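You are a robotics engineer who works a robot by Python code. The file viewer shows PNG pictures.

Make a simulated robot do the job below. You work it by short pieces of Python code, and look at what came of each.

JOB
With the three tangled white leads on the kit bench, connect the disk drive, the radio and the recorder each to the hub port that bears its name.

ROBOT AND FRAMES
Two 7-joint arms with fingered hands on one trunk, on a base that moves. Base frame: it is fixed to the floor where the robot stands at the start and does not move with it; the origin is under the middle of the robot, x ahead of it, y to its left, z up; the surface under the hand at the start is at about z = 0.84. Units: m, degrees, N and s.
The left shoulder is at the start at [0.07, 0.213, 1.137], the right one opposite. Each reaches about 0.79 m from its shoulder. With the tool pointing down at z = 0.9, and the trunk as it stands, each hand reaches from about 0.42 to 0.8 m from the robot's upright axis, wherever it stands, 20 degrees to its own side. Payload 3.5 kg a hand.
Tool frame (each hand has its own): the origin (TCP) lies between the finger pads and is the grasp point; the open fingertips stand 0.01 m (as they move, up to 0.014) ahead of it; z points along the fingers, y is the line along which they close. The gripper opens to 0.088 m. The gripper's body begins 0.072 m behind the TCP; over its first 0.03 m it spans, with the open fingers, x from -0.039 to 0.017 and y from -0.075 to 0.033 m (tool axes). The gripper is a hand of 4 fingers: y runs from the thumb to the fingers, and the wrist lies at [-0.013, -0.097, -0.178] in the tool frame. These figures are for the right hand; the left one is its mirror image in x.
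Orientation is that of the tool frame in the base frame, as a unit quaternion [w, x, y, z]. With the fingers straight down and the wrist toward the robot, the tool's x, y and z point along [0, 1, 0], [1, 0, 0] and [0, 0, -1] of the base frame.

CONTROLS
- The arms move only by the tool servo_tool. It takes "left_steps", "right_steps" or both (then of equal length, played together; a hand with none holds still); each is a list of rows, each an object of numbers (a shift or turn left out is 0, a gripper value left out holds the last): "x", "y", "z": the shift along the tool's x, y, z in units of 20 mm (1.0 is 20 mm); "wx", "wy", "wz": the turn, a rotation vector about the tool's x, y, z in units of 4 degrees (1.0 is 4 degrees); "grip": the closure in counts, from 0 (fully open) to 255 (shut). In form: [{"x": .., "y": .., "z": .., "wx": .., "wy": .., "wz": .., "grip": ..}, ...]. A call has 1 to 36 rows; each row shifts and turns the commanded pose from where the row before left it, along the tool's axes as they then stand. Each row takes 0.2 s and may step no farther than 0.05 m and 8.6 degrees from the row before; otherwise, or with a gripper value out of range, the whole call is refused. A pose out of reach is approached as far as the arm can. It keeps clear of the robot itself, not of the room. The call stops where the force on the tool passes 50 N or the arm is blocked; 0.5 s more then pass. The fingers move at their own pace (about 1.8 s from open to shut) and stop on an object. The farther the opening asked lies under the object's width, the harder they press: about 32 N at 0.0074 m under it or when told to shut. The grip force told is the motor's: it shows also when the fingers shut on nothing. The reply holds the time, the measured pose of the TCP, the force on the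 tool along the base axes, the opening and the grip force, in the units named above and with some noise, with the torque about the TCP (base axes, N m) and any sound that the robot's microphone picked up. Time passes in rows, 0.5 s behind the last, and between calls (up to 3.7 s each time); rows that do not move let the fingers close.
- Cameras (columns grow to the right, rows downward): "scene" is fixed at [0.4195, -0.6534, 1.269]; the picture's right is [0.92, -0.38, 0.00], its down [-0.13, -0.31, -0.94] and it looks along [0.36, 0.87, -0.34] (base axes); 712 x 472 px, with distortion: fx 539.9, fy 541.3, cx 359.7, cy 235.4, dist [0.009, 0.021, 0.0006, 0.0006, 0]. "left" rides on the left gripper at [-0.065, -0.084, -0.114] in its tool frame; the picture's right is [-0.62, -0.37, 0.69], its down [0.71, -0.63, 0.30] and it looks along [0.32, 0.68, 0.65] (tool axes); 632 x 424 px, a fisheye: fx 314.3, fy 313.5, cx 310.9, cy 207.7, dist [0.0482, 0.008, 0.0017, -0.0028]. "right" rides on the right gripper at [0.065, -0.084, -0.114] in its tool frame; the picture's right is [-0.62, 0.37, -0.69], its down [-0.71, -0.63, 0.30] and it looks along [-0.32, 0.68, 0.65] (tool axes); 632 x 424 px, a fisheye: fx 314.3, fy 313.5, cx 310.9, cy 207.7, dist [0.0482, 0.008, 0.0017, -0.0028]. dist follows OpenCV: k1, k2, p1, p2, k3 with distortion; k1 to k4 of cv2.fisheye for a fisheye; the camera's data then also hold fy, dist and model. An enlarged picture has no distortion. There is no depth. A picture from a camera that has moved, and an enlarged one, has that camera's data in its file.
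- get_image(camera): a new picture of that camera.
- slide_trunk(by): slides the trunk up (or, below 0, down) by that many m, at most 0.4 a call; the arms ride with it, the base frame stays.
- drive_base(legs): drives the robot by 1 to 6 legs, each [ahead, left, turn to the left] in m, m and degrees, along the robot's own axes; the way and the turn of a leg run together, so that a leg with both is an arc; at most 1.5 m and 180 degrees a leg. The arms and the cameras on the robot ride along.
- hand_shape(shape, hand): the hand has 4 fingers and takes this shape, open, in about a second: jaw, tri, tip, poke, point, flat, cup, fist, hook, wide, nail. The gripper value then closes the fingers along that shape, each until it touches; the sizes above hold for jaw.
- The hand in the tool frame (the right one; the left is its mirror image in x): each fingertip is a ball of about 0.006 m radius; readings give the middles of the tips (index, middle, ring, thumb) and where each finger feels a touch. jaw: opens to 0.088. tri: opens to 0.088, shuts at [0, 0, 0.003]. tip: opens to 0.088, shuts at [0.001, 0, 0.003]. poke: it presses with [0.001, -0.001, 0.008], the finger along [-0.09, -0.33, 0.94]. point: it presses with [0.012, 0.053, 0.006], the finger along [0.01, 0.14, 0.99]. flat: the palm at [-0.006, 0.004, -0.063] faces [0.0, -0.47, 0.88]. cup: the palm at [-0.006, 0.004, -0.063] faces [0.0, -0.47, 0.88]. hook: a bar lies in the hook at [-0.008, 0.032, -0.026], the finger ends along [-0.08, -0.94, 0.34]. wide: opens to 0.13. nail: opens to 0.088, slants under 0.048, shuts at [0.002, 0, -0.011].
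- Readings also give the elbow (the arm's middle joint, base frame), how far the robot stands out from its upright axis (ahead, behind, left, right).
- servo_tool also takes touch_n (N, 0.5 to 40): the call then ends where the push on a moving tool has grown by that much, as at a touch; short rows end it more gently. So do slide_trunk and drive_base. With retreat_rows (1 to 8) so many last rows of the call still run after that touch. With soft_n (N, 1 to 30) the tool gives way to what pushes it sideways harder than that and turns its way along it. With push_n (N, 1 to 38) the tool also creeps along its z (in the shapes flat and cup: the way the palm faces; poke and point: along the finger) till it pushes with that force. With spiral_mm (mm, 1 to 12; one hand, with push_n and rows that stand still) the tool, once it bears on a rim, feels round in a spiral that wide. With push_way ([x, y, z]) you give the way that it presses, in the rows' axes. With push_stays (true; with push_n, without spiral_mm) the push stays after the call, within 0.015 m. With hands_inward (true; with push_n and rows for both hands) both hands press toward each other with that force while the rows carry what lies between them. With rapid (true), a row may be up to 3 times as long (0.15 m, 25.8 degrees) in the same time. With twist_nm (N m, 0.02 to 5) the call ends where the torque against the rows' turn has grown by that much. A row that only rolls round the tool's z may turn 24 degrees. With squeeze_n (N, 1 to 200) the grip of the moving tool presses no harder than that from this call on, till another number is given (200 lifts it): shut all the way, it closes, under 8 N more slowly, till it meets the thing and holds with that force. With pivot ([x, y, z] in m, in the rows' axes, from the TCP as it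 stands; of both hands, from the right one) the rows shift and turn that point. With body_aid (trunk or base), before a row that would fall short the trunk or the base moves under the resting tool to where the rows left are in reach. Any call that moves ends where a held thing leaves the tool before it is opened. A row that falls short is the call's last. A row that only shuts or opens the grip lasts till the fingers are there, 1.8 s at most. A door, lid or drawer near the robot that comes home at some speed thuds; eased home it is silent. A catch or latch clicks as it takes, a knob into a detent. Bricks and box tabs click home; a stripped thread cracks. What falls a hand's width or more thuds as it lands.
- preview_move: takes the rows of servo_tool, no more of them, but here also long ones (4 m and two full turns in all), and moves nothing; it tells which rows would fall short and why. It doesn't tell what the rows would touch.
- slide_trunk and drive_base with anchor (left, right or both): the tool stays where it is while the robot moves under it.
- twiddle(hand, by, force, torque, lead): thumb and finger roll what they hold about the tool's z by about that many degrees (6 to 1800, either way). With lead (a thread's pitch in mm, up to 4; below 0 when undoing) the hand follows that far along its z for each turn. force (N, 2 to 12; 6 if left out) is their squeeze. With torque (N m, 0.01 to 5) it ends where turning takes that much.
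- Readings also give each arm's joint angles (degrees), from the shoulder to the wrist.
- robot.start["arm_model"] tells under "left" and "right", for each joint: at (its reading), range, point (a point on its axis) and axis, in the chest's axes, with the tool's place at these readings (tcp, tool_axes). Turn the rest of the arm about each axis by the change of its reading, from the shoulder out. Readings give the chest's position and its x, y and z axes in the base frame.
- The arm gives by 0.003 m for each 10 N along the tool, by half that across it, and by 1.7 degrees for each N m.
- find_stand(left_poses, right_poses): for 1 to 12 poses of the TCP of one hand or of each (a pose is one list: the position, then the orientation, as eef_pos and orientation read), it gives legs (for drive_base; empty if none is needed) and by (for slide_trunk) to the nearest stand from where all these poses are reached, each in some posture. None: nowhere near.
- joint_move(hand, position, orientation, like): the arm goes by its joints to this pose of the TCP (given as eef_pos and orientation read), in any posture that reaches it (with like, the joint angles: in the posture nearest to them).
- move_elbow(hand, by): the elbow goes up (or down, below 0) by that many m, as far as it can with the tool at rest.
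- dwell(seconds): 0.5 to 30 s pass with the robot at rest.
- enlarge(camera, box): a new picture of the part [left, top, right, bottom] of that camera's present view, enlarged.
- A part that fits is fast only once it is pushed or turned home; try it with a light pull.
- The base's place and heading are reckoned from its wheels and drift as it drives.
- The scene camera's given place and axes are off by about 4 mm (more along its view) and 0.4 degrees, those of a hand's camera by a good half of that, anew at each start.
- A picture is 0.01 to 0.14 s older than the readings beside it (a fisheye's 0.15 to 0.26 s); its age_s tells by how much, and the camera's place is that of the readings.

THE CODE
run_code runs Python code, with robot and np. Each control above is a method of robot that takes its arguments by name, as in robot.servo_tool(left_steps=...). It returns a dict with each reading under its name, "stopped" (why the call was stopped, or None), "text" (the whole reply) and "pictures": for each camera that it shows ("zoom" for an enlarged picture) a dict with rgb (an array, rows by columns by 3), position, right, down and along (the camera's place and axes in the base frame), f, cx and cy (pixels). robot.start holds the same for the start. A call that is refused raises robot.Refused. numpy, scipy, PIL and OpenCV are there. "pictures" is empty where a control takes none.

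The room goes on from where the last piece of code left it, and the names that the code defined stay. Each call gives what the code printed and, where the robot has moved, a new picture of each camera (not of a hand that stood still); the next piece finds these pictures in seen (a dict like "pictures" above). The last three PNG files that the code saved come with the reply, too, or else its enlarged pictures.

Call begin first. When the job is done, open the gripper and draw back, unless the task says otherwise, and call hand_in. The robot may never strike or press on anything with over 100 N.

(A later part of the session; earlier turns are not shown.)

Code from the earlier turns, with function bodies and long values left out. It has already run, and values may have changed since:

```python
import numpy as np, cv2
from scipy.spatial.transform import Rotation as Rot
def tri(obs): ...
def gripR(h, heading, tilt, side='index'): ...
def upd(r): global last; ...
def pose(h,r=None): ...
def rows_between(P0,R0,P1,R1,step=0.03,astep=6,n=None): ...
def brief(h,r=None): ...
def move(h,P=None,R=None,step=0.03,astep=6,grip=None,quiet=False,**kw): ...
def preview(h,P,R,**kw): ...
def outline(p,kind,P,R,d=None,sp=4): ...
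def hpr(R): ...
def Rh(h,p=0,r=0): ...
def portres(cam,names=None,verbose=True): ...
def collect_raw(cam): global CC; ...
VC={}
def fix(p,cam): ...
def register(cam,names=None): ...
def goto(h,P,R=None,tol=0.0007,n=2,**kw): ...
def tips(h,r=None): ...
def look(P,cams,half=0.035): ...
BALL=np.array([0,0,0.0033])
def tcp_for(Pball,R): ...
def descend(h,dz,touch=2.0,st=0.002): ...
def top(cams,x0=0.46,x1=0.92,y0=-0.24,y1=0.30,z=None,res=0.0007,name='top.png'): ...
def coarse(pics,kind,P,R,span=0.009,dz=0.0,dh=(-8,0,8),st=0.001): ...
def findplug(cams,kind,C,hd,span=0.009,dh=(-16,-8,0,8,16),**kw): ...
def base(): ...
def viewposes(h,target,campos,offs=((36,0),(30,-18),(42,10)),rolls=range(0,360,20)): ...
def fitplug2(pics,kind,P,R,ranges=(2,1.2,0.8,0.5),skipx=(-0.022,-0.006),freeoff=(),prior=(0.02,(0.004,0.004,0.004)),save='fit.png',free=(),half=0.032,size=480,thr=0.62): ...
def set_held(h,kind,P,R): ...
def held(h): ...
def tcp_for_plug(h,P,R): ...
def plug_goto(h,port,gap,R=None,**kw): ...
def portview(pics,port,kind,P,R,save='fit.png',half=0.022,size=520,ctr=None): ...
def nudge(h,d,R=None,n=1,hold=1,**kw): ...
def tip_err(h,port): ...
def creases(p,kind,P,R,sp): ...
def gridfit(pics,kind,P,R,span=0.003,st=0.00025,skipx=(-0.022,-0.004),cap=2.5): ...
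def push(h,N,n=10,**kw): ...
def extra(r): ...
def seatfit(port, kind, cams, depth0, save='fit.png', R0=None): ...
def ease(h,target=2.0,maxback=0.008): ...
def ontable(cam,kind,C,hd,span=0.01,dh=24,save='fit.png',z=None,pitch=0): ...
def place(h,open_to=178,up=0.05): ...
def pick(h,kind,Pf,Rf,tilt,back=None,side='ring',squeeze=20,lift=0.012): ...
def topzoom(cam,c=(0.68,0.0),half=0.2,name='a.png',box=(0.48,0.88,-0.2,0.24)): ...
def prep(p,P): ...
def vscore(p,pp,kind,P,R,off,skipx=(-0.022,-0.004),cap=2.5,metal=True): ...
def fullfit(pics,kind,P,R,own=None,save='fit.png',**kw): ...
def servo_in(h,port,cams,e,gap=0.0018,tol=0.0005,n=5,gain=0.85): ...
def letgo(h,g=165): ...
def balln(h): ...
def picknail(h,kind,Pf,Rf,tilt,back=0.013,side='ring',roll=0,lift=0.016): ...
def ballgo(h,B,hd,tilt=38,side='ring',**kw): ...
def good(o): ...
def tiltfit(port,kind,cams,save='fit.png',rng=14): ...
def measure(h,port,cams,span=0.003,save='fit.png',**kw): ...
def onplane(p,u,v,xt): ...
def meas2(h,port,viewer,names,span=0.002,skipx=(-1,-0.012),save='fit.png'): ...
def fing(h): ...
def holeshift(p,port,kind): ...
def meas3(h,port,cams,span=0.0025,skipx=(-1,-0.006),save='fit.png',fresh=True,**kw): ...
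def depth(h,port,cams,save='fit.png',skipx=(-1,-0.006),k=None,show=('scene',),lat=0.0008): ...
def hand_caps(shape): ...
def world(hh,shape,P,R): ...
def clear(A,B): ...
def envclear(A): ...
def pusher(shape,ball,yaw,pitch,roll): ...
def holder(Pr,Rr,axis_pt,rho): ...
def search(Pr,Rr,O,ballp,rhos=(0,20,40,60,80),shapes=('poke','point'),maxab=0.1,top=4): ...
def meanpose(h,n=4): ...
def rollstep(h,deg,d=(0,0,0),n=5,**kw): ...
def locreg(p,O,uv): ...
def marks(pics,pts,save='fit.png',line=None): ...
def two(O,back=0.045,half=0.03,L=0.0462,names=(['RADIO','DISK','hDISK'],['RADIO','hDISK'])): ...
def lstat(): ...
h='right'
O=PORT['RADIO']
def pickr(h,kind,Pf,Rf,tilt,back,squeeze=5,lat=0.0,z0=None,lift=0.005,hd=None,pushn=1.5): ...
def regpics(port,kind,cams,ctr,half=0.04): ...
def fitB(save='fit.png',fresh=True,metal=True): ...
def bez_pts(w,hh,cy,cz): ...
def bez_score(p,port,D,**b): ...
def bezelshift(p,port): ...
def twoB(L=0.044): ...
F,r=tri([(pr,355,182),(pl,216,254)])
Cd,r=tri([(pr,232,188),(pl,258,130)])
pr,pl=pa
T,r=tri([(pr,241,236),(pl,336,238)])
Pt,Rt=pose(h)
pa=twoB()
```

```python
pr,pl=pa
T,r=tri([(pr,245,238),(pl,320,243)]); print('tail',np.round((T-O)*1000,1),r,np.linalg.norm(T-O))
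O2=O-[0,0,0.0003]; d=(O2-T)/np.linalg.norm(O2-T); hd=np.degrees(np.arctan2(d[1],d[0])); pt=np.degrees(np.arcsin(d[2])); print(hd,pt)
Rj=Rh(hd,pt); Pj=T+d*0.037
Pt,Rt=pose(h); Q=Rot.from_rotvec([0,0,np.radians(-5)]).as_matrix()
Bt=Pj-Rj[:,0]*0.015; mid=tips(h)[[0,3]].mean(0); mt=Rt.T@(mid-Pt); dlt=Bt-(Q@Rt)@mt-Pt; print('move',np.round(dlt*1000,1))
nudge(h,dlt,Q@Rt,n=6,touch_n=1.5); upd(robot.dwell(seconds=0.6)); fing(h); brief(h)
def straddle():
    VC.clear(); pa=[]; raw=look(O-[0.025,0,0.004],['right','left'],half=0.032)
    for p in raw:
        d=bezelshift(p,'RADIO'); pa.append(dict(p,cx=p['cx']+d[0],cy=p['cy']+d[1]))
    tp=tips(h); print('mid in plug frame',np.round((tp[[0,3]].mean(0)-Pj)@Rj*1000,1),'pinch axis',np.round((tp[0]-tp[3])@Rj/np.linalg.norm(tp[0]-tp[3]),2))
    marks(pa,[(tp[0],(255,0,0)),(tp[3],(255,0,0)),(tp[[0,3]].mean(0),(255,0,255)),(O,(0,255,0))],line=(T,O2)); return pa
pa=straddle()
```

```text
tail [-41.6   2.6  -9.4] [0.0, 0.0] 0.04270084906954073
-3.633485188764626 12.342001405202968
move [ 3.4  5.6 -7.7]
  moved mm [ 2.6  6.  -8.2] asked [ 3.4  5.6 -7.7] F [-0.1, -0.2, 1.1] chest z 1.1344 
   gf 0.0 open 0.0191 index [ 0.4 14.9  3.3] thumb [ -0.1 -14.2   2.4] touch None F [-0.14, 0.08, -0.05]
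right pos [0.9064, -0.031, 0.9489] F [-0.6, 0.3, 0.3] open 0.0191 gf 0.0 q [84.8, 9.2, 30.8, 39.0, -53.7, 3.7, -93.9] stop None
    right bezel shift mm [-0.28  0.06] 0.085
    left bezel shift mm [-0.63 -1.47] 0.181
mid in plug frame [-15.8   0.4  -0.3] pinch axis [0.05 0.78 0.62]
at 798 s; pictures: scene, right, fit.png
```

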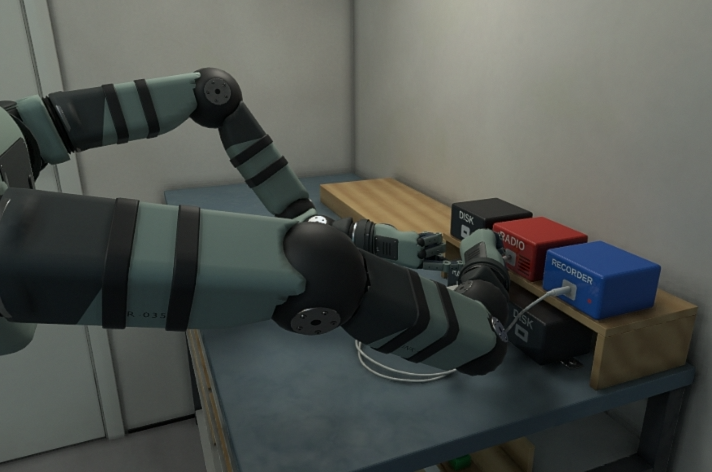

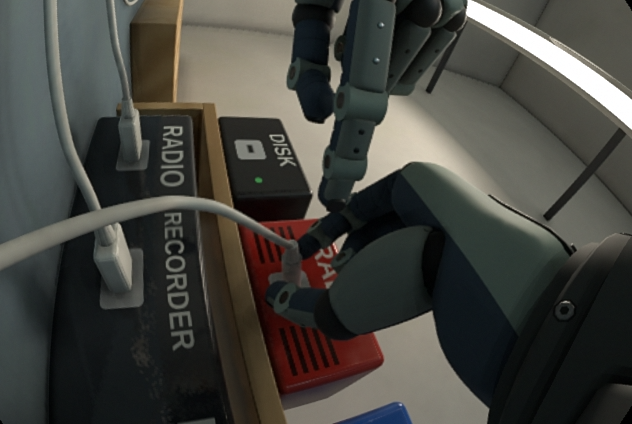

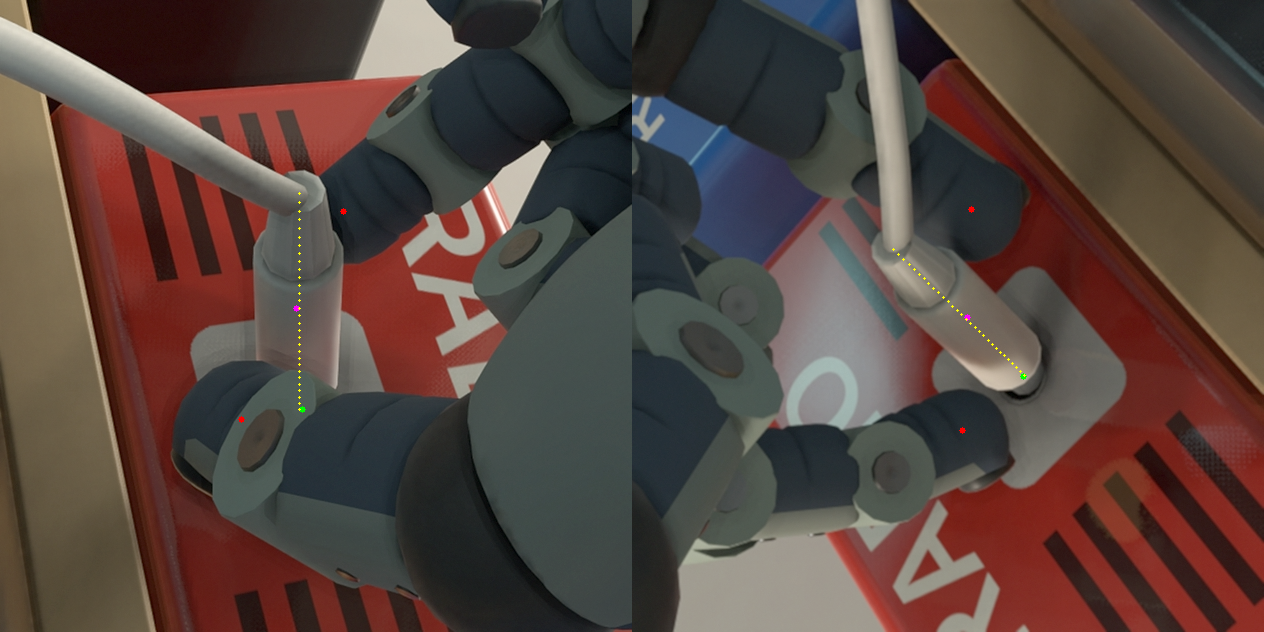

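```python
upd(robot.servo_tool(right_steps=[{'grip':255},{},{}],squeeze_n=5)); fing(h)
nudge(h,[0.0,-0.0012,0.0047],n=6,touch_n=2.5); upd(robot.dwell(seconds=0.6)); fing(h)
pa=twoB(0.042)
```

```text
gf 4.8 open 0.0052 index [1.2 7.1 3.2] thumb [-0.1 -9.9  2. ] touch [[0.7, 3.6, 3.4], None, None, [1.0, -5.7, 1.9]] F [0.12, 0.03, 0.12]
  moved mm [ 0.7 -0.7  3.1] asked [ 0.  -1.2  4.7] F [-1.7, 0.3, -1.5] chest z 1.1344 
   gf 4.8 open 0.0051 index [1.2 7.1 3.2] thumb [ 1.  -9.9  3. ] touch [[2.0, 4.4, 2.6], None, None, [0.8, -6.3, 2.7]] F [-0.42, -0.09, -1.2]
    right bezel shift mm [-1.11 -0.03] 0.2
    left bezel shift mm [-0.6  -1.44] 0.215
tip reading [-74.3   0.2  -2.6]
at 802 s; pictures: scene, right, fit.png
```

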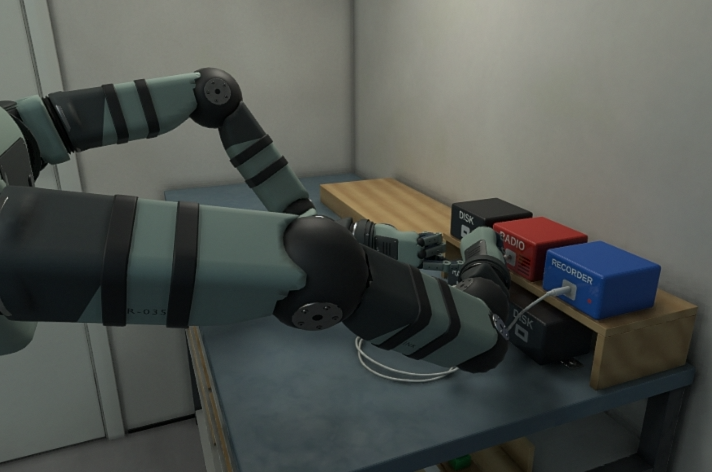

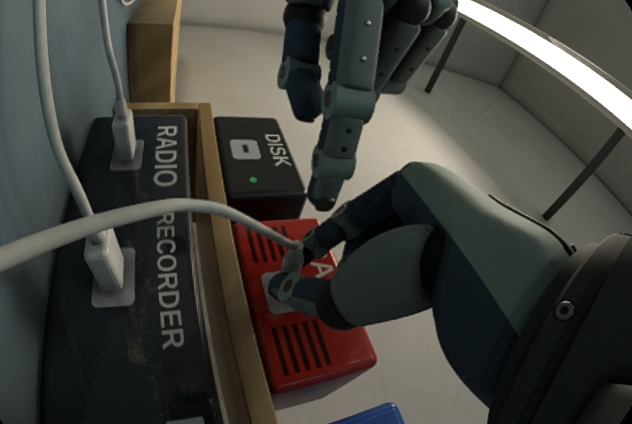

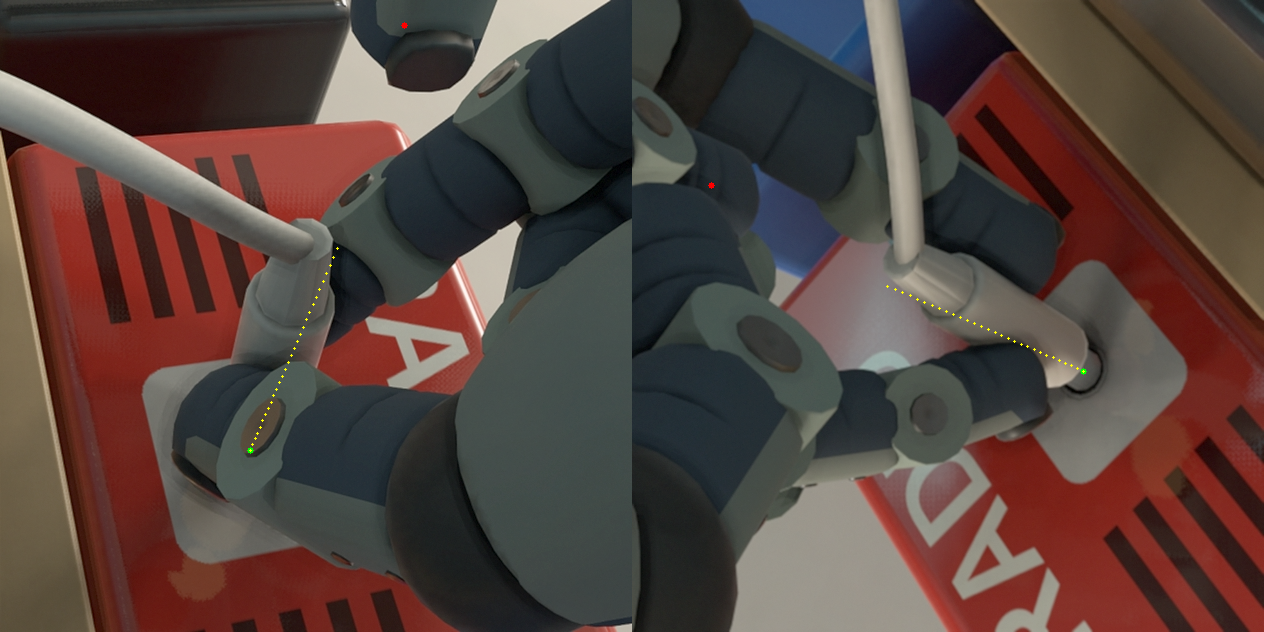

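```python
pr,pl=pa
T,r=tri([(pr,311,239),(pl,272,266)]); print('tail',np.round((T-O)*1000,1),r,np.linalg.norm(T-O))
def swing(h,T,O,gain=1.0,**kw):
    d=(O-T)/np.linalg.norm(O-T); rv=np.cross(d,[1,0,0])*gain; Q=Rot.from_rotvec(rv).as_matrix(); P,R=pose(h); print('swing deg',np.round(np.degrees(rv),1))
    return nudge(h,O+Q@(P-O)-P,Q@R,n=4,**kw)
swing(h,T,O,touch_n=2.5); upd(robot.dwell(seconds=0.6)); fing(h); brief(h)
nudge('left',[0.016,0,0.0012],n=4,hold=2); upd(robot.dwell(seconds=0.5))
pa=twoB(0.042)
```

```text
tail [-43.    0.7  -3.2] [0.3, 0.3] 0.0431411680192869
swing deg [-0.   4.2  0.9]
  moved mm [-0.6 -1.6  4.1] asked [ 0.  -0.4  1.7] F [-0.4, 0.6, -0.2] chest z 1.1345 
   gf 5.0 open 0.0055 index [1.2 7.1 3.2] thumb [ 0.2 -9.4  1.2] touch [[0.8, 3.3, 2.9], None, None, [-0.7, -5.3, 1.8]] F [-0.69, -0.15, -0.3]
right pos [0.9064, -0.0337, 0.956] F [-1.0, 0.1, -0.8] open 0.0055 gf 5.0 q [88.4, 10.4, 30.2, 42.8, -51.1, 1.9, -90.3] stop None
  moved mm [15.2  1.2  2.3] asked [16.   0.   1.2] F [-0.1, 0.8, 1.2] chest z 1.1344 
    right bezel shift mm [-0.08  0.2 ] 0.207
    left bezel shift mm [ 0.02 -1.09] 0.232
tip reading [-59.2   1.4  -0.3]
at 806 s; pictures: scene, right, left, fit.png
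```

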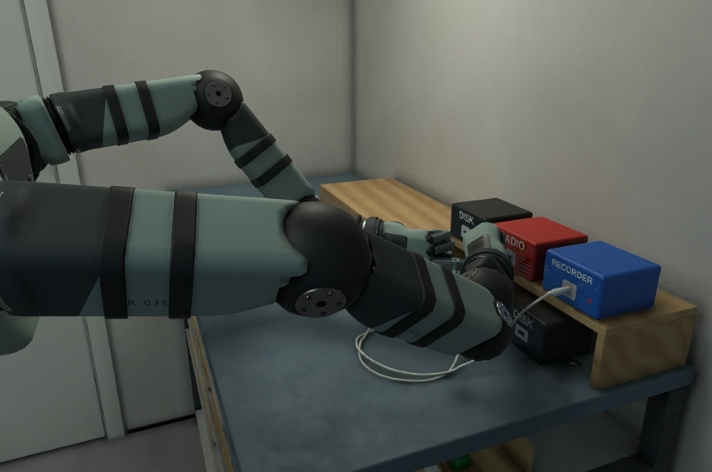

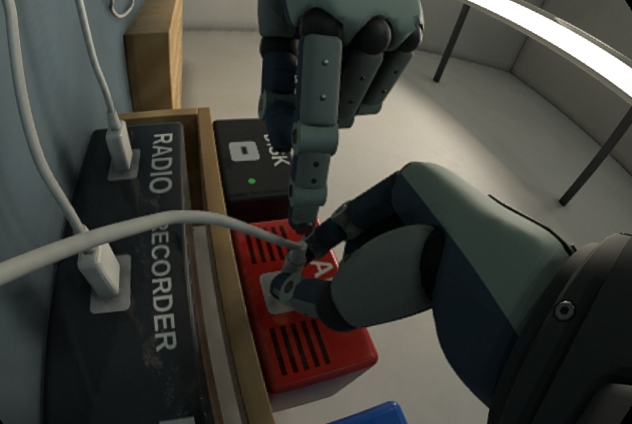

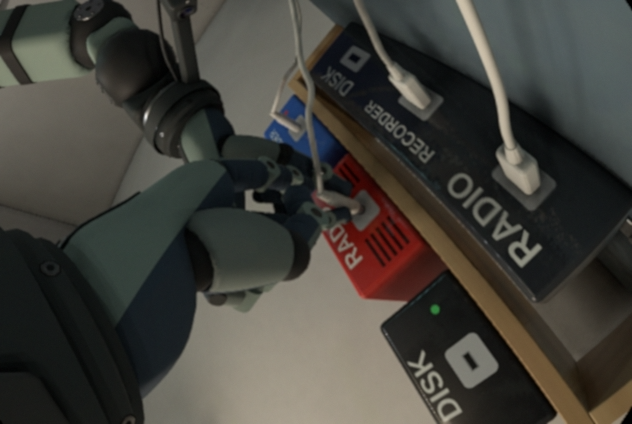

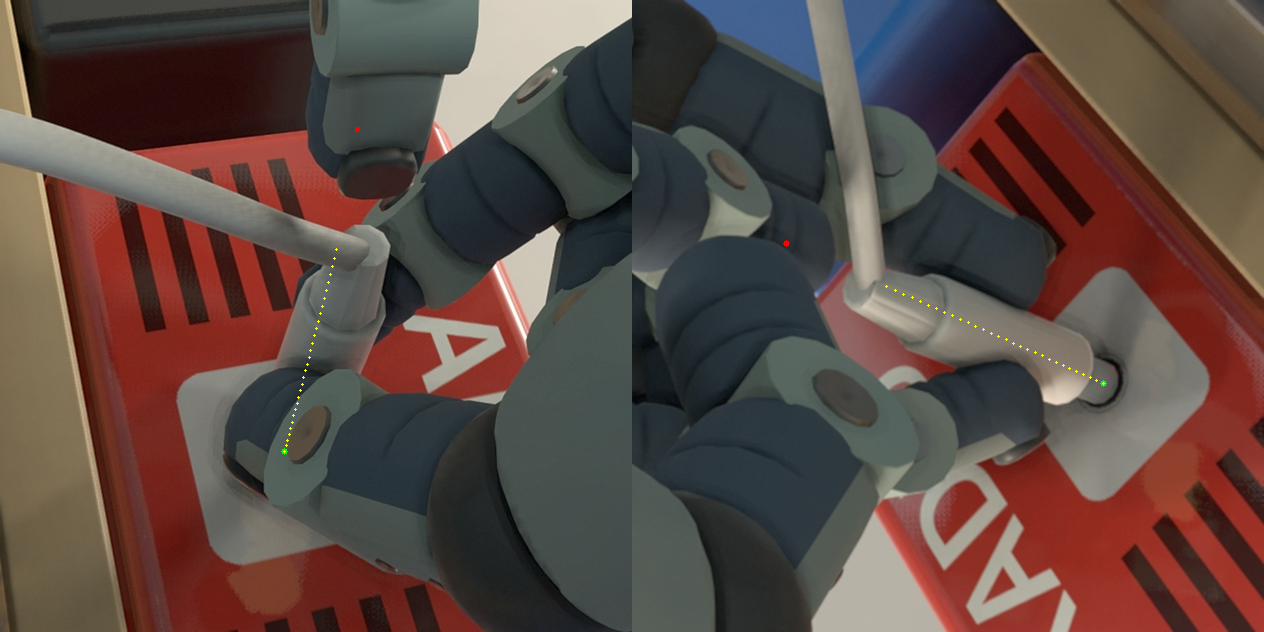

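```python
pr,pl=pa
T,r=tri([(pr,362,246),(pl,232,291)]); print('tail',np.round((T-O)*1000,1),r,np.linalg.norm(T-O))
F,r=tri([(pr,369,130),(pl,151,243)]); print('ball',np.round((F-O)*1000,1),r)
A=world('right','tip',*pose('right')); Pl,Rl=pose('left'); print(clear(A,world('left','point',Pl+[0.012,0,0.002],Rl)))
```

```text
tail [-43.3  -0.9   2.1] [0.1, 0.1] 0.043332323444194146
ball [-59.2   0.9   0.3] [0.4, 0.4]
0.008821574581593791
at 806 s; pictures: none, as the robot has not moved
```

```python
nudge('right',[0.001,0.0012,-0.0002],n=2,hold=1)
nudge('left',[0.007,0.0003,0.0012],n=4,hold=2,touch_n=1.5); upd(robot.dwell(seconds=0.5)); fing('right')
pa=twoB(0.042)
```

```text
moved mm [ 0.2  2.8 -0.1] asked [ 1.   1.2 -0.2] F [-3.2, 0.3, -0.7] chest z 1.1345 
  moved mm [8.3 0.5 0.3] asked [7.  0.3 1.2] F [0.6, -0.5, 0.5] chest z 1.1344 
   gf 5.0 open 0.0059 index [1.2 7.1 3.2] thumb [ 1.5 -9.5  1.8] touch [[1.1, 3.9, 2.4], None, None, [1.0, -6.3, 2.9]] F [-2.69, 0.01, -0.76]
    right bezel shift mm [-0.49 -1.02] 0.193
    left bezel shift mm [ 1.11 -0.45] 0.224
tip reading [-51.1   2.    0.4]
at 809 s; pictures: scene, left, fit.png
```

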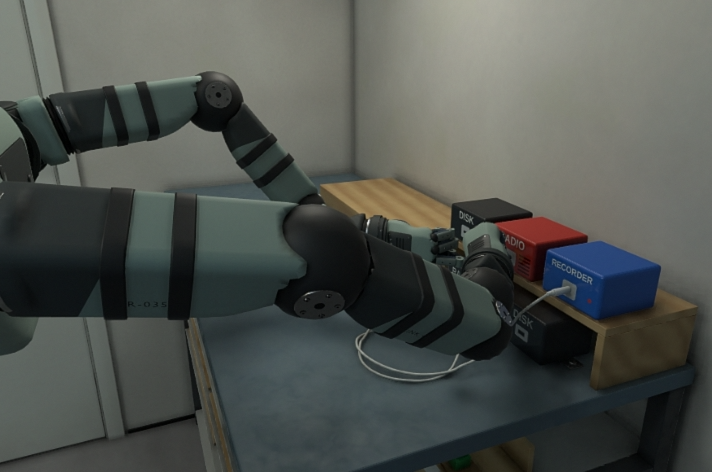

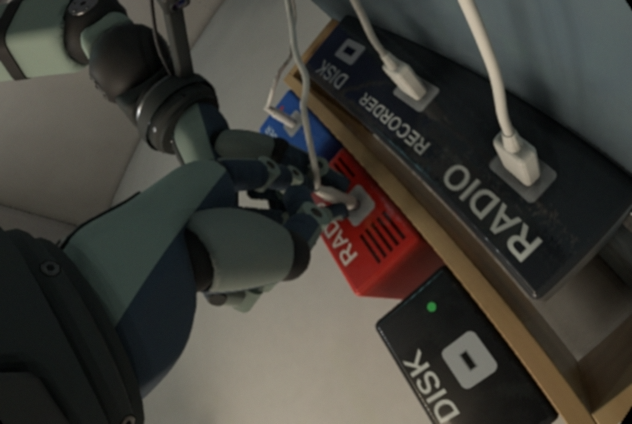

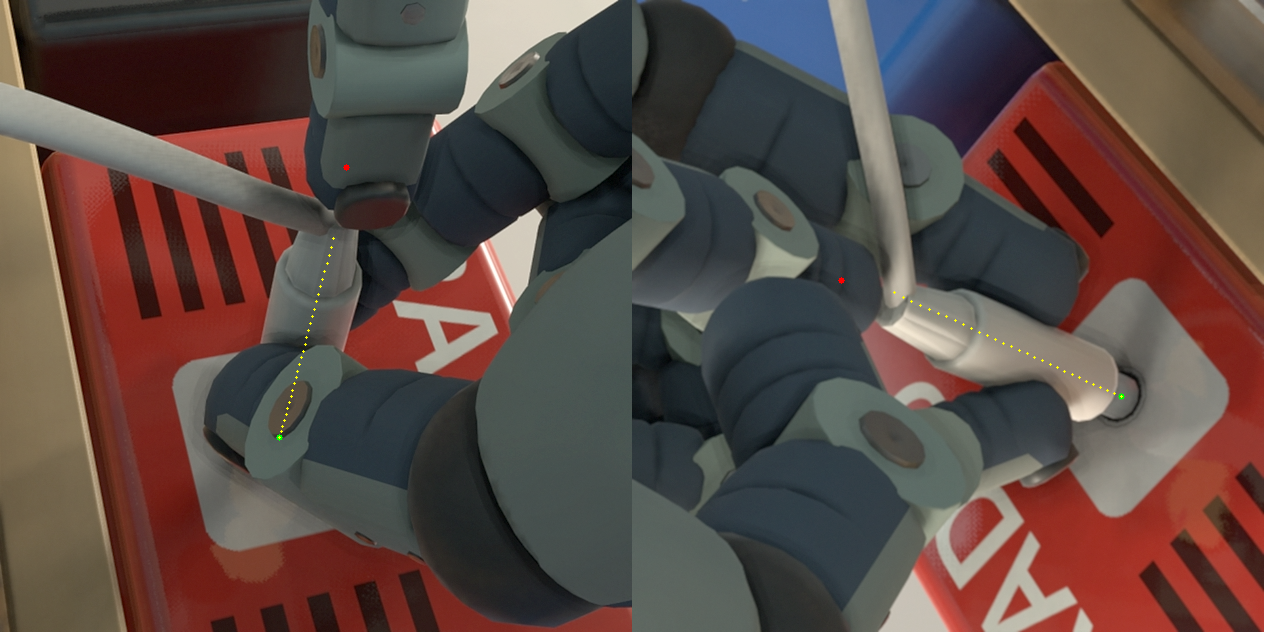

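```python
pr,pl=pa
T,r=tri([(pr,333,214),(pl,263,304)]); print('tail',np.round((T-O)*1000,1),r,np.linalg.norm(T-O))
F,r=tri([(pr,365,168),(pl,199,281)]); print('ball',np.round((F-O)*1000,1),r)
```

```text
tail [-43.    2.2   0.3] [0.1, 0.1] 0.04304041040491986
ball [-51.4   1.2   1.6] [0.4, 0.4]
at 809 s; pictures: none, as the robot has not moved
```

```python
nudge('left',[0.001,0.0003,-0.0015],n=1,hold=1)
nudge('left',[0.006,0,0],n=8,touch_n=1.8); upd(robot.dwell(seconds=0.5)); lstat(); fing('right')
pa=twoB(0.042)
```

```text
moved mm [ 0.5  0.5 -0.9] asked [ 1.   0.3 -1.5] F [1.1, -0.5, -0.6] chest z 1.1344 
  moved mm [ 3.8  1.1 -0.7] asked [6. 0. 0.] F [-1.8, -0.5, 0.1] chest z 1.1344 stopped in row 7 (left hand): the force on the tool changed by as much as was asked; the commanded pose now lies on the row's line, as far along as the tool got
   left touch [[-0.012, 0.0528, 0.0047], None, None, None] tip [-0.0119, 0.0534, -0.0009] F [-1.53, 0.09, -0.35] [-1.5, 0.2, -0.4] ball-O [-48.5   2.7  -0.5]
   gf 5.1 open 0.0047 index [0.9 7.8 3.6] thumb [ 0.2 -9.9  2.4] touch [[1.1, 4.2, 3.2], None, None, [0.1, -5.3, 2.9]] F [-0.54, -0.22, -1.06]
    right bezel shift mm [-0.45 -0.87] 0.199
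    left bezel shift mm [ 0.96 -0.82] 0.23
tip reading [-48.5   2.7  -0.5]
at 812 s; pictures: scene, left, fit.png
```

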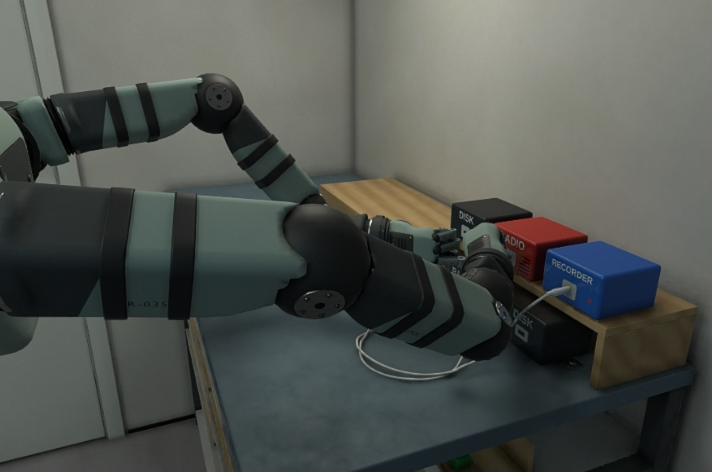

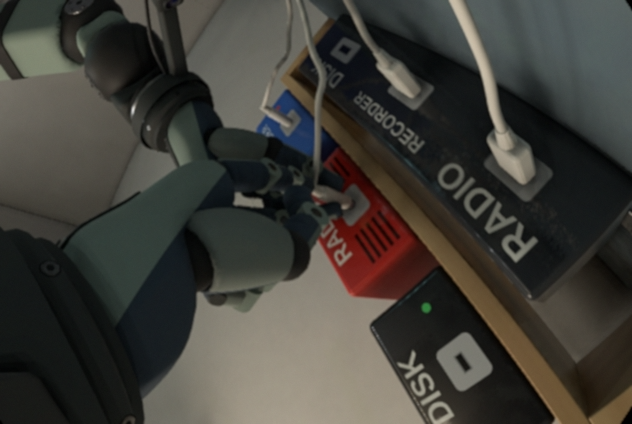

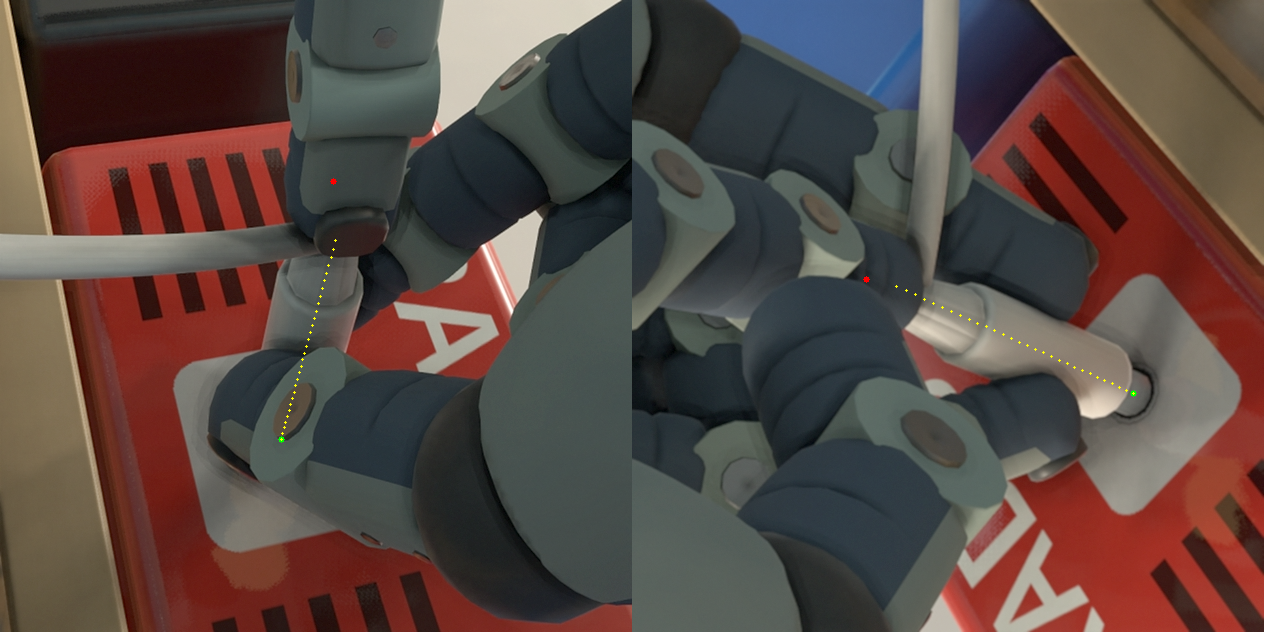

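```python
def both(dl,dr,n=8,hold=1,**kw):
    Pl,Rl=pose('left'); Pr,Rr=pose('right')
    r=upd(robot.servo_tool(left_steps=rows_between(Pl,Rl,Pl+np.array(dl),Rl,n=n)+[{}]*hold,right_steps=rows_between(Pr,Rr,Pr+np.array(dr),Rr,n=n)+[{}]*hold,**kw))
    extra(r); print('  left moved',np.round((pose('left')[0]-Pl)*1000,1),'right moved',np.round((pose('right')[0]-Pr)*1000,1),r['stopped']); lstat(); fing('right'); return r
r=both([0.0045,0,0.0003],[0.002,0,0],n=8,hold=2)
pa=twoB(0.040)
```

```text
left moved [ 2.8 -1.2  1.3] right moved [ 3.  -0.4  1.2] None
   left touch [[-0.0122, 0.052, 0.0041], None, None, None] tip [-0.0115, 0.0521, 0.0008] F [-4.6, 0.3, 0.49] [-5.7, -0.2, -0.1] ball-O [-44.3   2.8   1.4]
   gf 4.8 open 0.0046 index [0.9 7.8 3.6] thumb [ 0.2 -9.9  2.4] touch [[1.1, 4.0, 2.4], None, None, [0.0, -5.8, 2.9]] F [-1.92, -0.84, -1.74]
    right bezel shift mm [-0.24 -0.27] 0.201
    left bezel shift mm [ 1.58 -1.63] 0.222
tip reading [-44.3   2.8   1.4]
at 815 s; pictures: scene, left, fit.png
```

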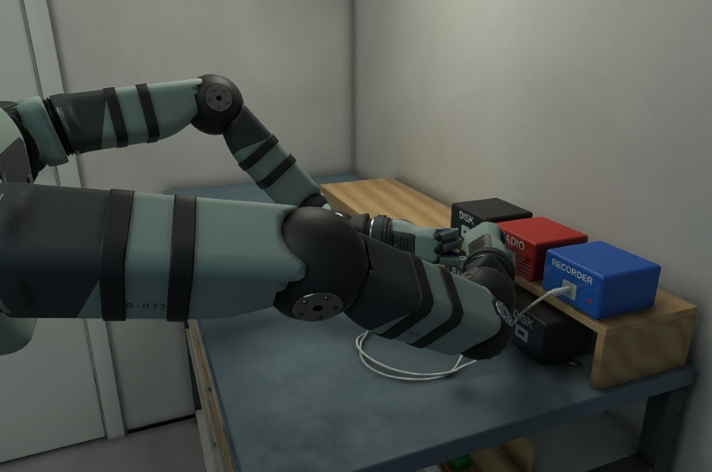

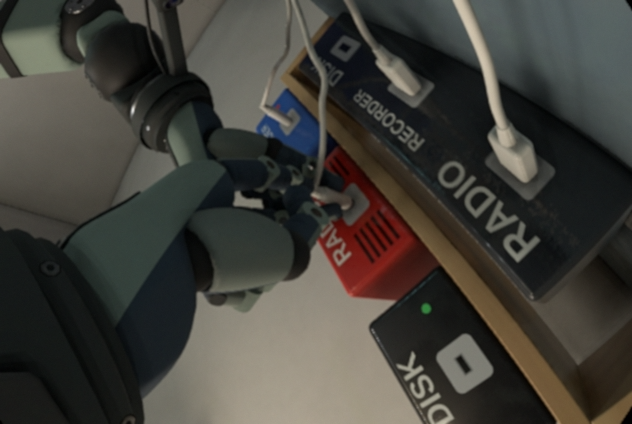

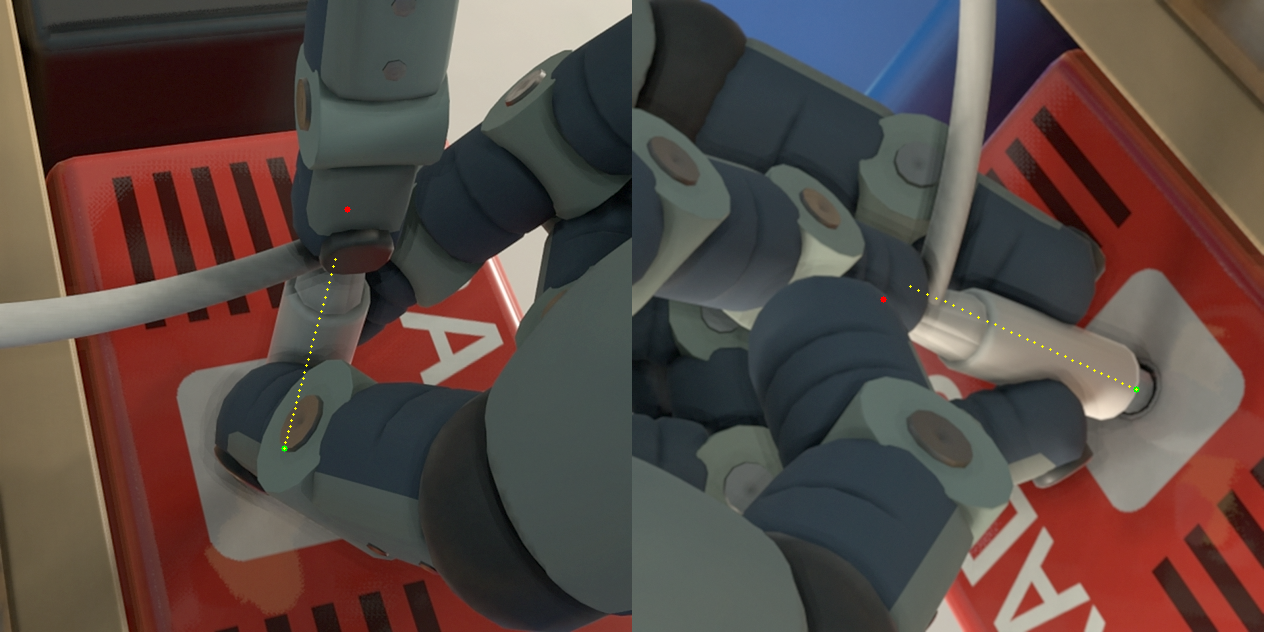

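```python
r=both([0.005,-0.0006,-0.0006],[0.002,-0.0006,-0.0009],n=8,hold=2)
t=last.get('left_touch')
if 'heard' not in r['text'] and t and t[0] and np.hypot(t[0][0]+0.012,t[0][1]-0.053)<0.002:
    r=both([0.004,0,0],[0.0015,0,-0.0003],n=6,hold=2)
pa=twoB(0.037)
```

```text
left moved [ 3.5 -0.8 -3. ] right moved [-0.5  0.3 -2.5] None
   left touch [[-0.0121, 0.0542, 0.0036], None, None, None] tip [-0.0117, 0.0532, -0.0007] F [-10.38, 0.52, 0.39] [-11.7, 0.7, -0.6] ball-O [-43.    0.9  -2.3]
   gf 4.9 open 0.005 index [1.3 7.7 2.4] thumb [ 0.2 -9.9  2.4] touch [[1.1, 2.4, 3.4], None, None, [-0.4, -5.8, 2.9]] F [0.42, -0.82, -1.59]
  > heard: snap
  left moved [ 3.1 -0.6  0.8] right moved [ 5.3 -0.9  0.8] None
   left touch [[-0.0113, 0.0525, 0.0027], None, None, None] tip [-0.011, 0.0518, 0.0002] F [-12.33, 0.52, 0.41] [-11.8, -0.1, 0.7] ball-O [-39.3   1.7  -0.8]
   gf 5.1 open 0.006 index [1.3 7.7 2.4] thumb [ 0.2 -9.9  2.4] touch [[1.6, 4.2, 3.3], None, None, [-0.2, -5.4, 2.4]] F [3.25, 0.23, -0.75]
    right bezel shift mm [-0.18 -0.51] 0.181
    left bezel shift mm [ 0.72 -0.75] 0.187
tip reading [-39.3   1.7  -0.8]
at 819 s; pictures: scene, right, left, fit.png
```

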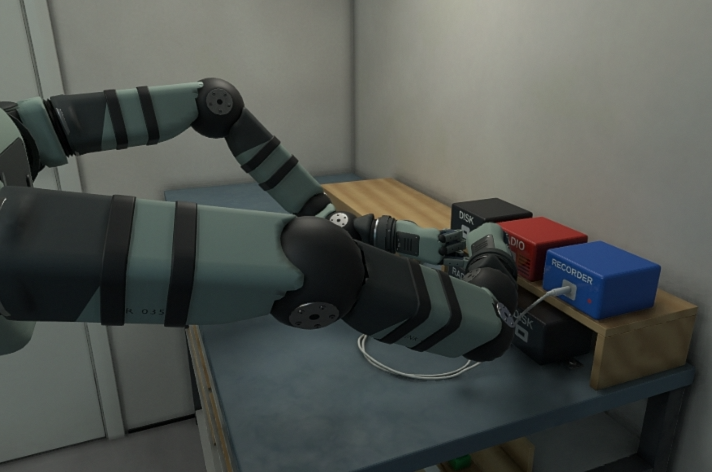

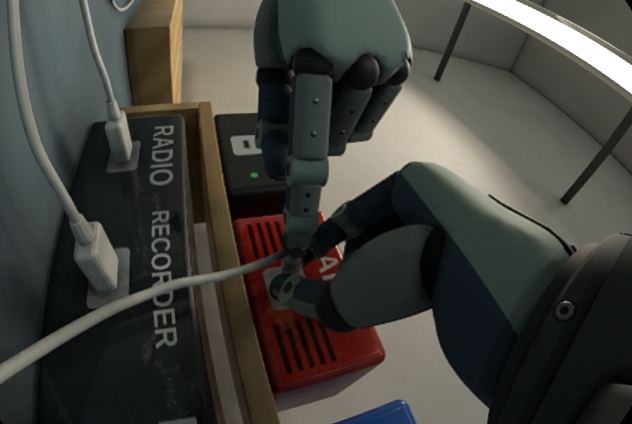

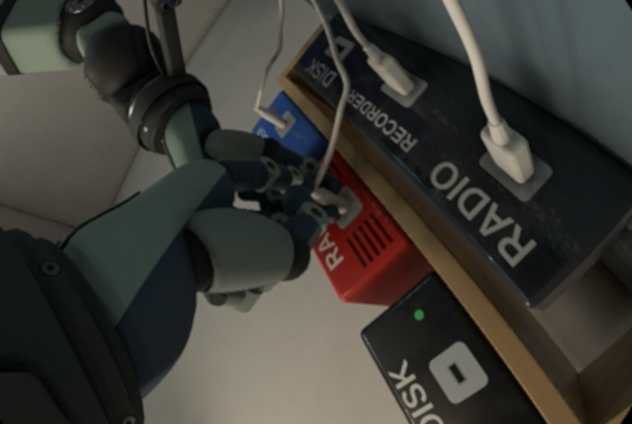

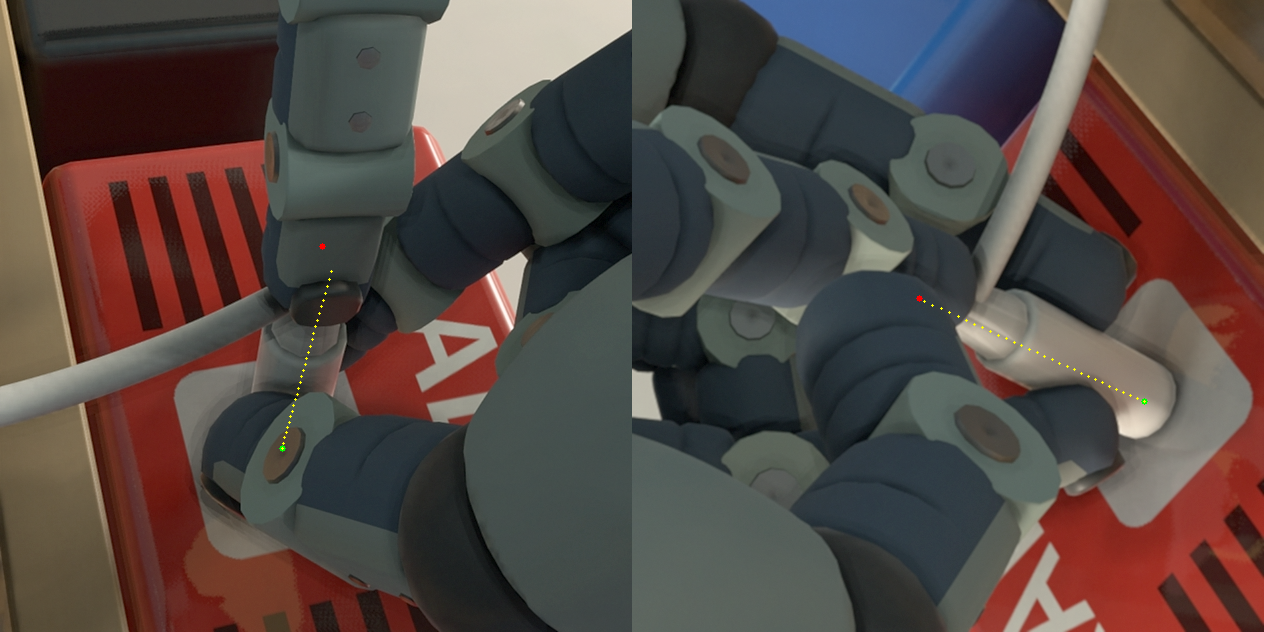

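```python
upd(robot.servo_tool(right_steps=[{'grip':190},{},{}])); fing('right'); extra(last)
nudge('left',[-0.015,0,0],n=8); extra(last)
Pl,Rl=pose('left'); move('left',Pl+[-0.04,0.03,0.015],step=0.01); extra(last)
Pt,Rt=pose('right'); move('right',Pt-Rt[:,2]*0.02-Rt[:,0]*0.014,step=0.005); extra(last)
Pl,Rl=pose('left'); move('left',Pl+[-0.05,0.17,0.08],step=0.02); extra(last)
ballgo('right',[0.85,-0.07,1.03],0,45,step=0.015); upd(robot.dwell(seconds=0.6))
VC.clear(); register('right',['hDISK','DISK']); seatfit('RADIO','B',['right','scene'],0,save='seat.png')
```

```text
gf 0.1 open 0.0225 index [ 0.  18.1  3.8] thumb [  0.  -17.3   2.5] touch None F [0.66, 0.08, -0.3]
  moved mm [-10.1   2.1  -0.2] asked [-15.   0.   0.] F [0.5, 0.2, 0.2] chest z 1.1355 
left pos [0.8383, 0.0556, 0.9793] F [-0.2, -0.8, 0.5] open 0.0805 gf 0.1 q [109.7, 11.5, 11.3, 91.1, -58.7, 41.5, -156.2] stop None
  err mm [-0.5  1.1  0.8] deg 0.16
right pos [0.9053, -0.045, 0.9721] F [-1.3, -0.2, -0.4] open 0.0225 gf 0.0 q [91.7, 12.4, 28.8, 46.3, -51.8, 2.1, -89.8] stop None
  err mm [-2.   1.8  2.7] deg 0.0
left pos [0.7902, 0.2225, 1.057] F [-0.3, -0.7, 0.1] open 0.0805 gf 0.0 q [130.1, 30.9, -10.2, 105.0, -71.8, 20.4, -160.4] stop None
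  err mm [ 1.6 -2.8 -2.3] deg 0.0
right pos [0.8474, -0.0703, 1.031] F [0.6, -0.6, 0.3] open 0.0225 gf 0.0 q [131.2, 3.5, 10.4, 78.5, -27.2, -9.2, -89.6] stop None
  err mm [-0.3 -0.3 -1.3] deg 0.28
reg right ['DISK'] [0.11 0.11 0.02] [-0.02  0.02  0.  ] max res 0.0
RADIO gap mm -0.4 heading 2.0 pitch -3.0 score 0.56
at 833 s; pictures: scene, right, left, seat.png
```

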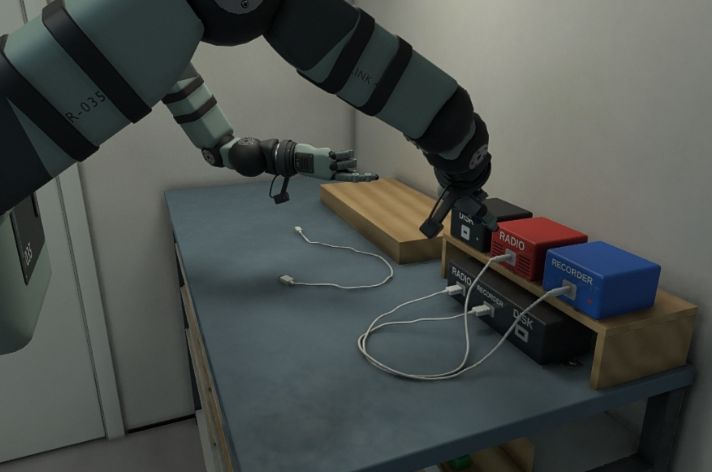

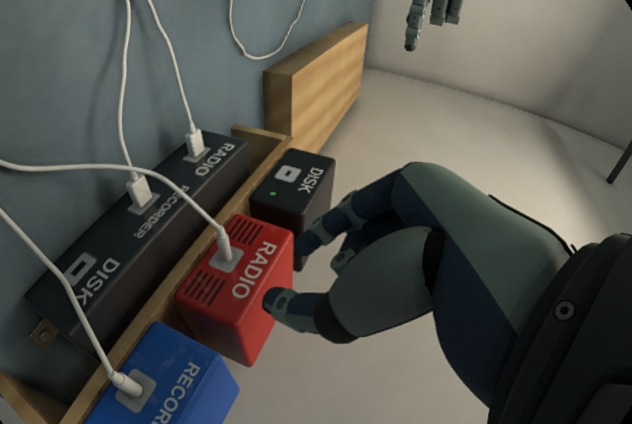

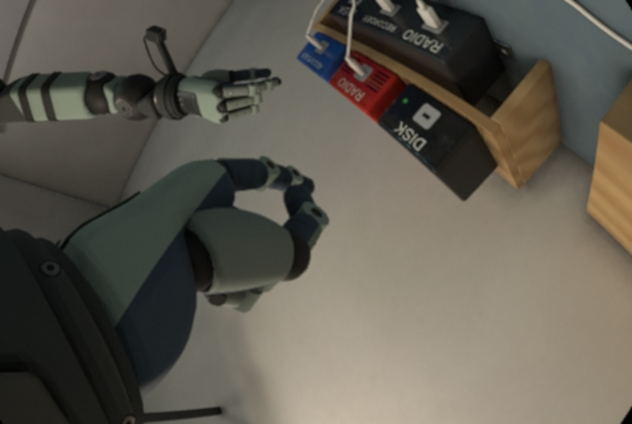

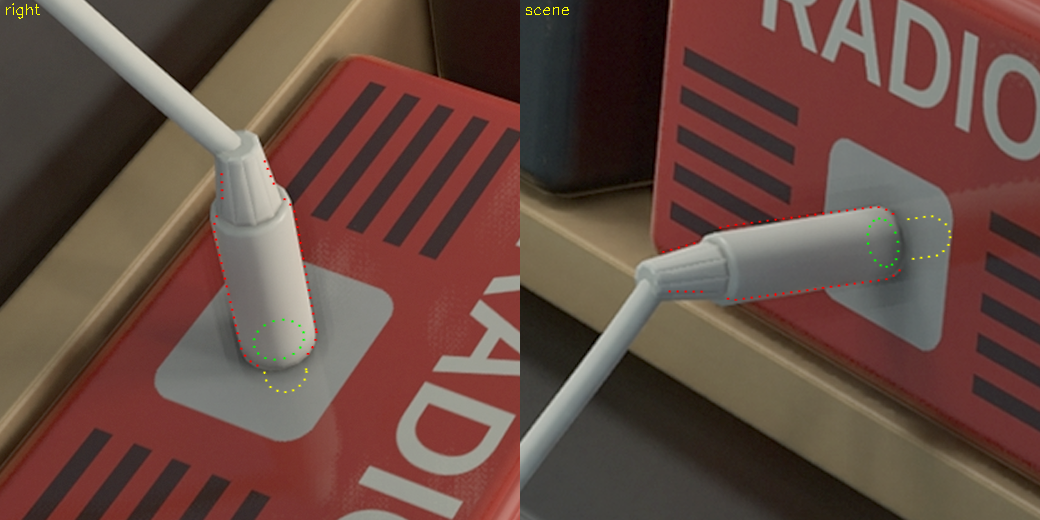

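```python
ballgo('right',[0.76,-0.20,1.06],0,30,step=0.025)
upd(robot.hand_shape(shape='tip',hand='left')); upd(robot.servo_tool(left_steps=[{'grip':180},{}],squeeze_n=20))
h='left'; R=gripR(h,108,38,'ring'); print(preview(h,np.array([0.655,0.235,0.93])-R@BALL,R))
ballgo(h,[0.70,0.24,1.03],50,45,step=0.025); ballgo(h,[0.655,0.235,0.92],108,38,step=0.02); upd(robot.dwell(seconds=0.6))
VC.clear(); PA,RA=ontable(h,'A',[0.65,0.247],108)
```

```text
right pos [0.7585, -0.1991, 1.0617] F [0.1, 0.4, -0.6] open 0.0225 gf 0.0 q [147.0, 18.6, 0.1, 91.9, -31.6, -30.6, -91.3] stop None
  err mm [ 0.1  0.9 -1.2] deg 0.26
left hand would fall short: row 16, 17, 18, 19 (row 16: joint 6 at its end (1 is at the shoulder); short by 0.006 m and 4.0 degrees; another posture of the arm reaches the last pose; with body_aid the robot looks for a place from which the rows are in reach)
left fingertips at the last pose, as now bent (base frame): [[0.67, 0.24, 0.932], [0.656, 0.215, 0.97], [0.652, 0.22, 0.984], [0.635, 0.228, 0.933]]
left pos [0.6977, 0.2374, 1.0327] F [0.4, 0.1, -0.1] open 0.0256 gf 0.1 q [161.2, -0.2, -4.5, 129.6, -2.1, 23.9, -58.6] stop None
  err mm [-0.8 -0.8  0.4] deg 0.35
left pos [0.6549, 0.2335, 0.9237] F [0.2, 0.4, 0.3] open 0.0256 gf 0.2 q [134.2, -12.4, 19.7, 113.0, 55.8, -3.6, 14.3] stop None
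  err mm [-0.7  0.4  1.1] deg 0.34
centre [0.6485 0.251  0.8453] heading 110.0 score 0.87
at 844 s; pictures: scene, right, left, fit.png
```

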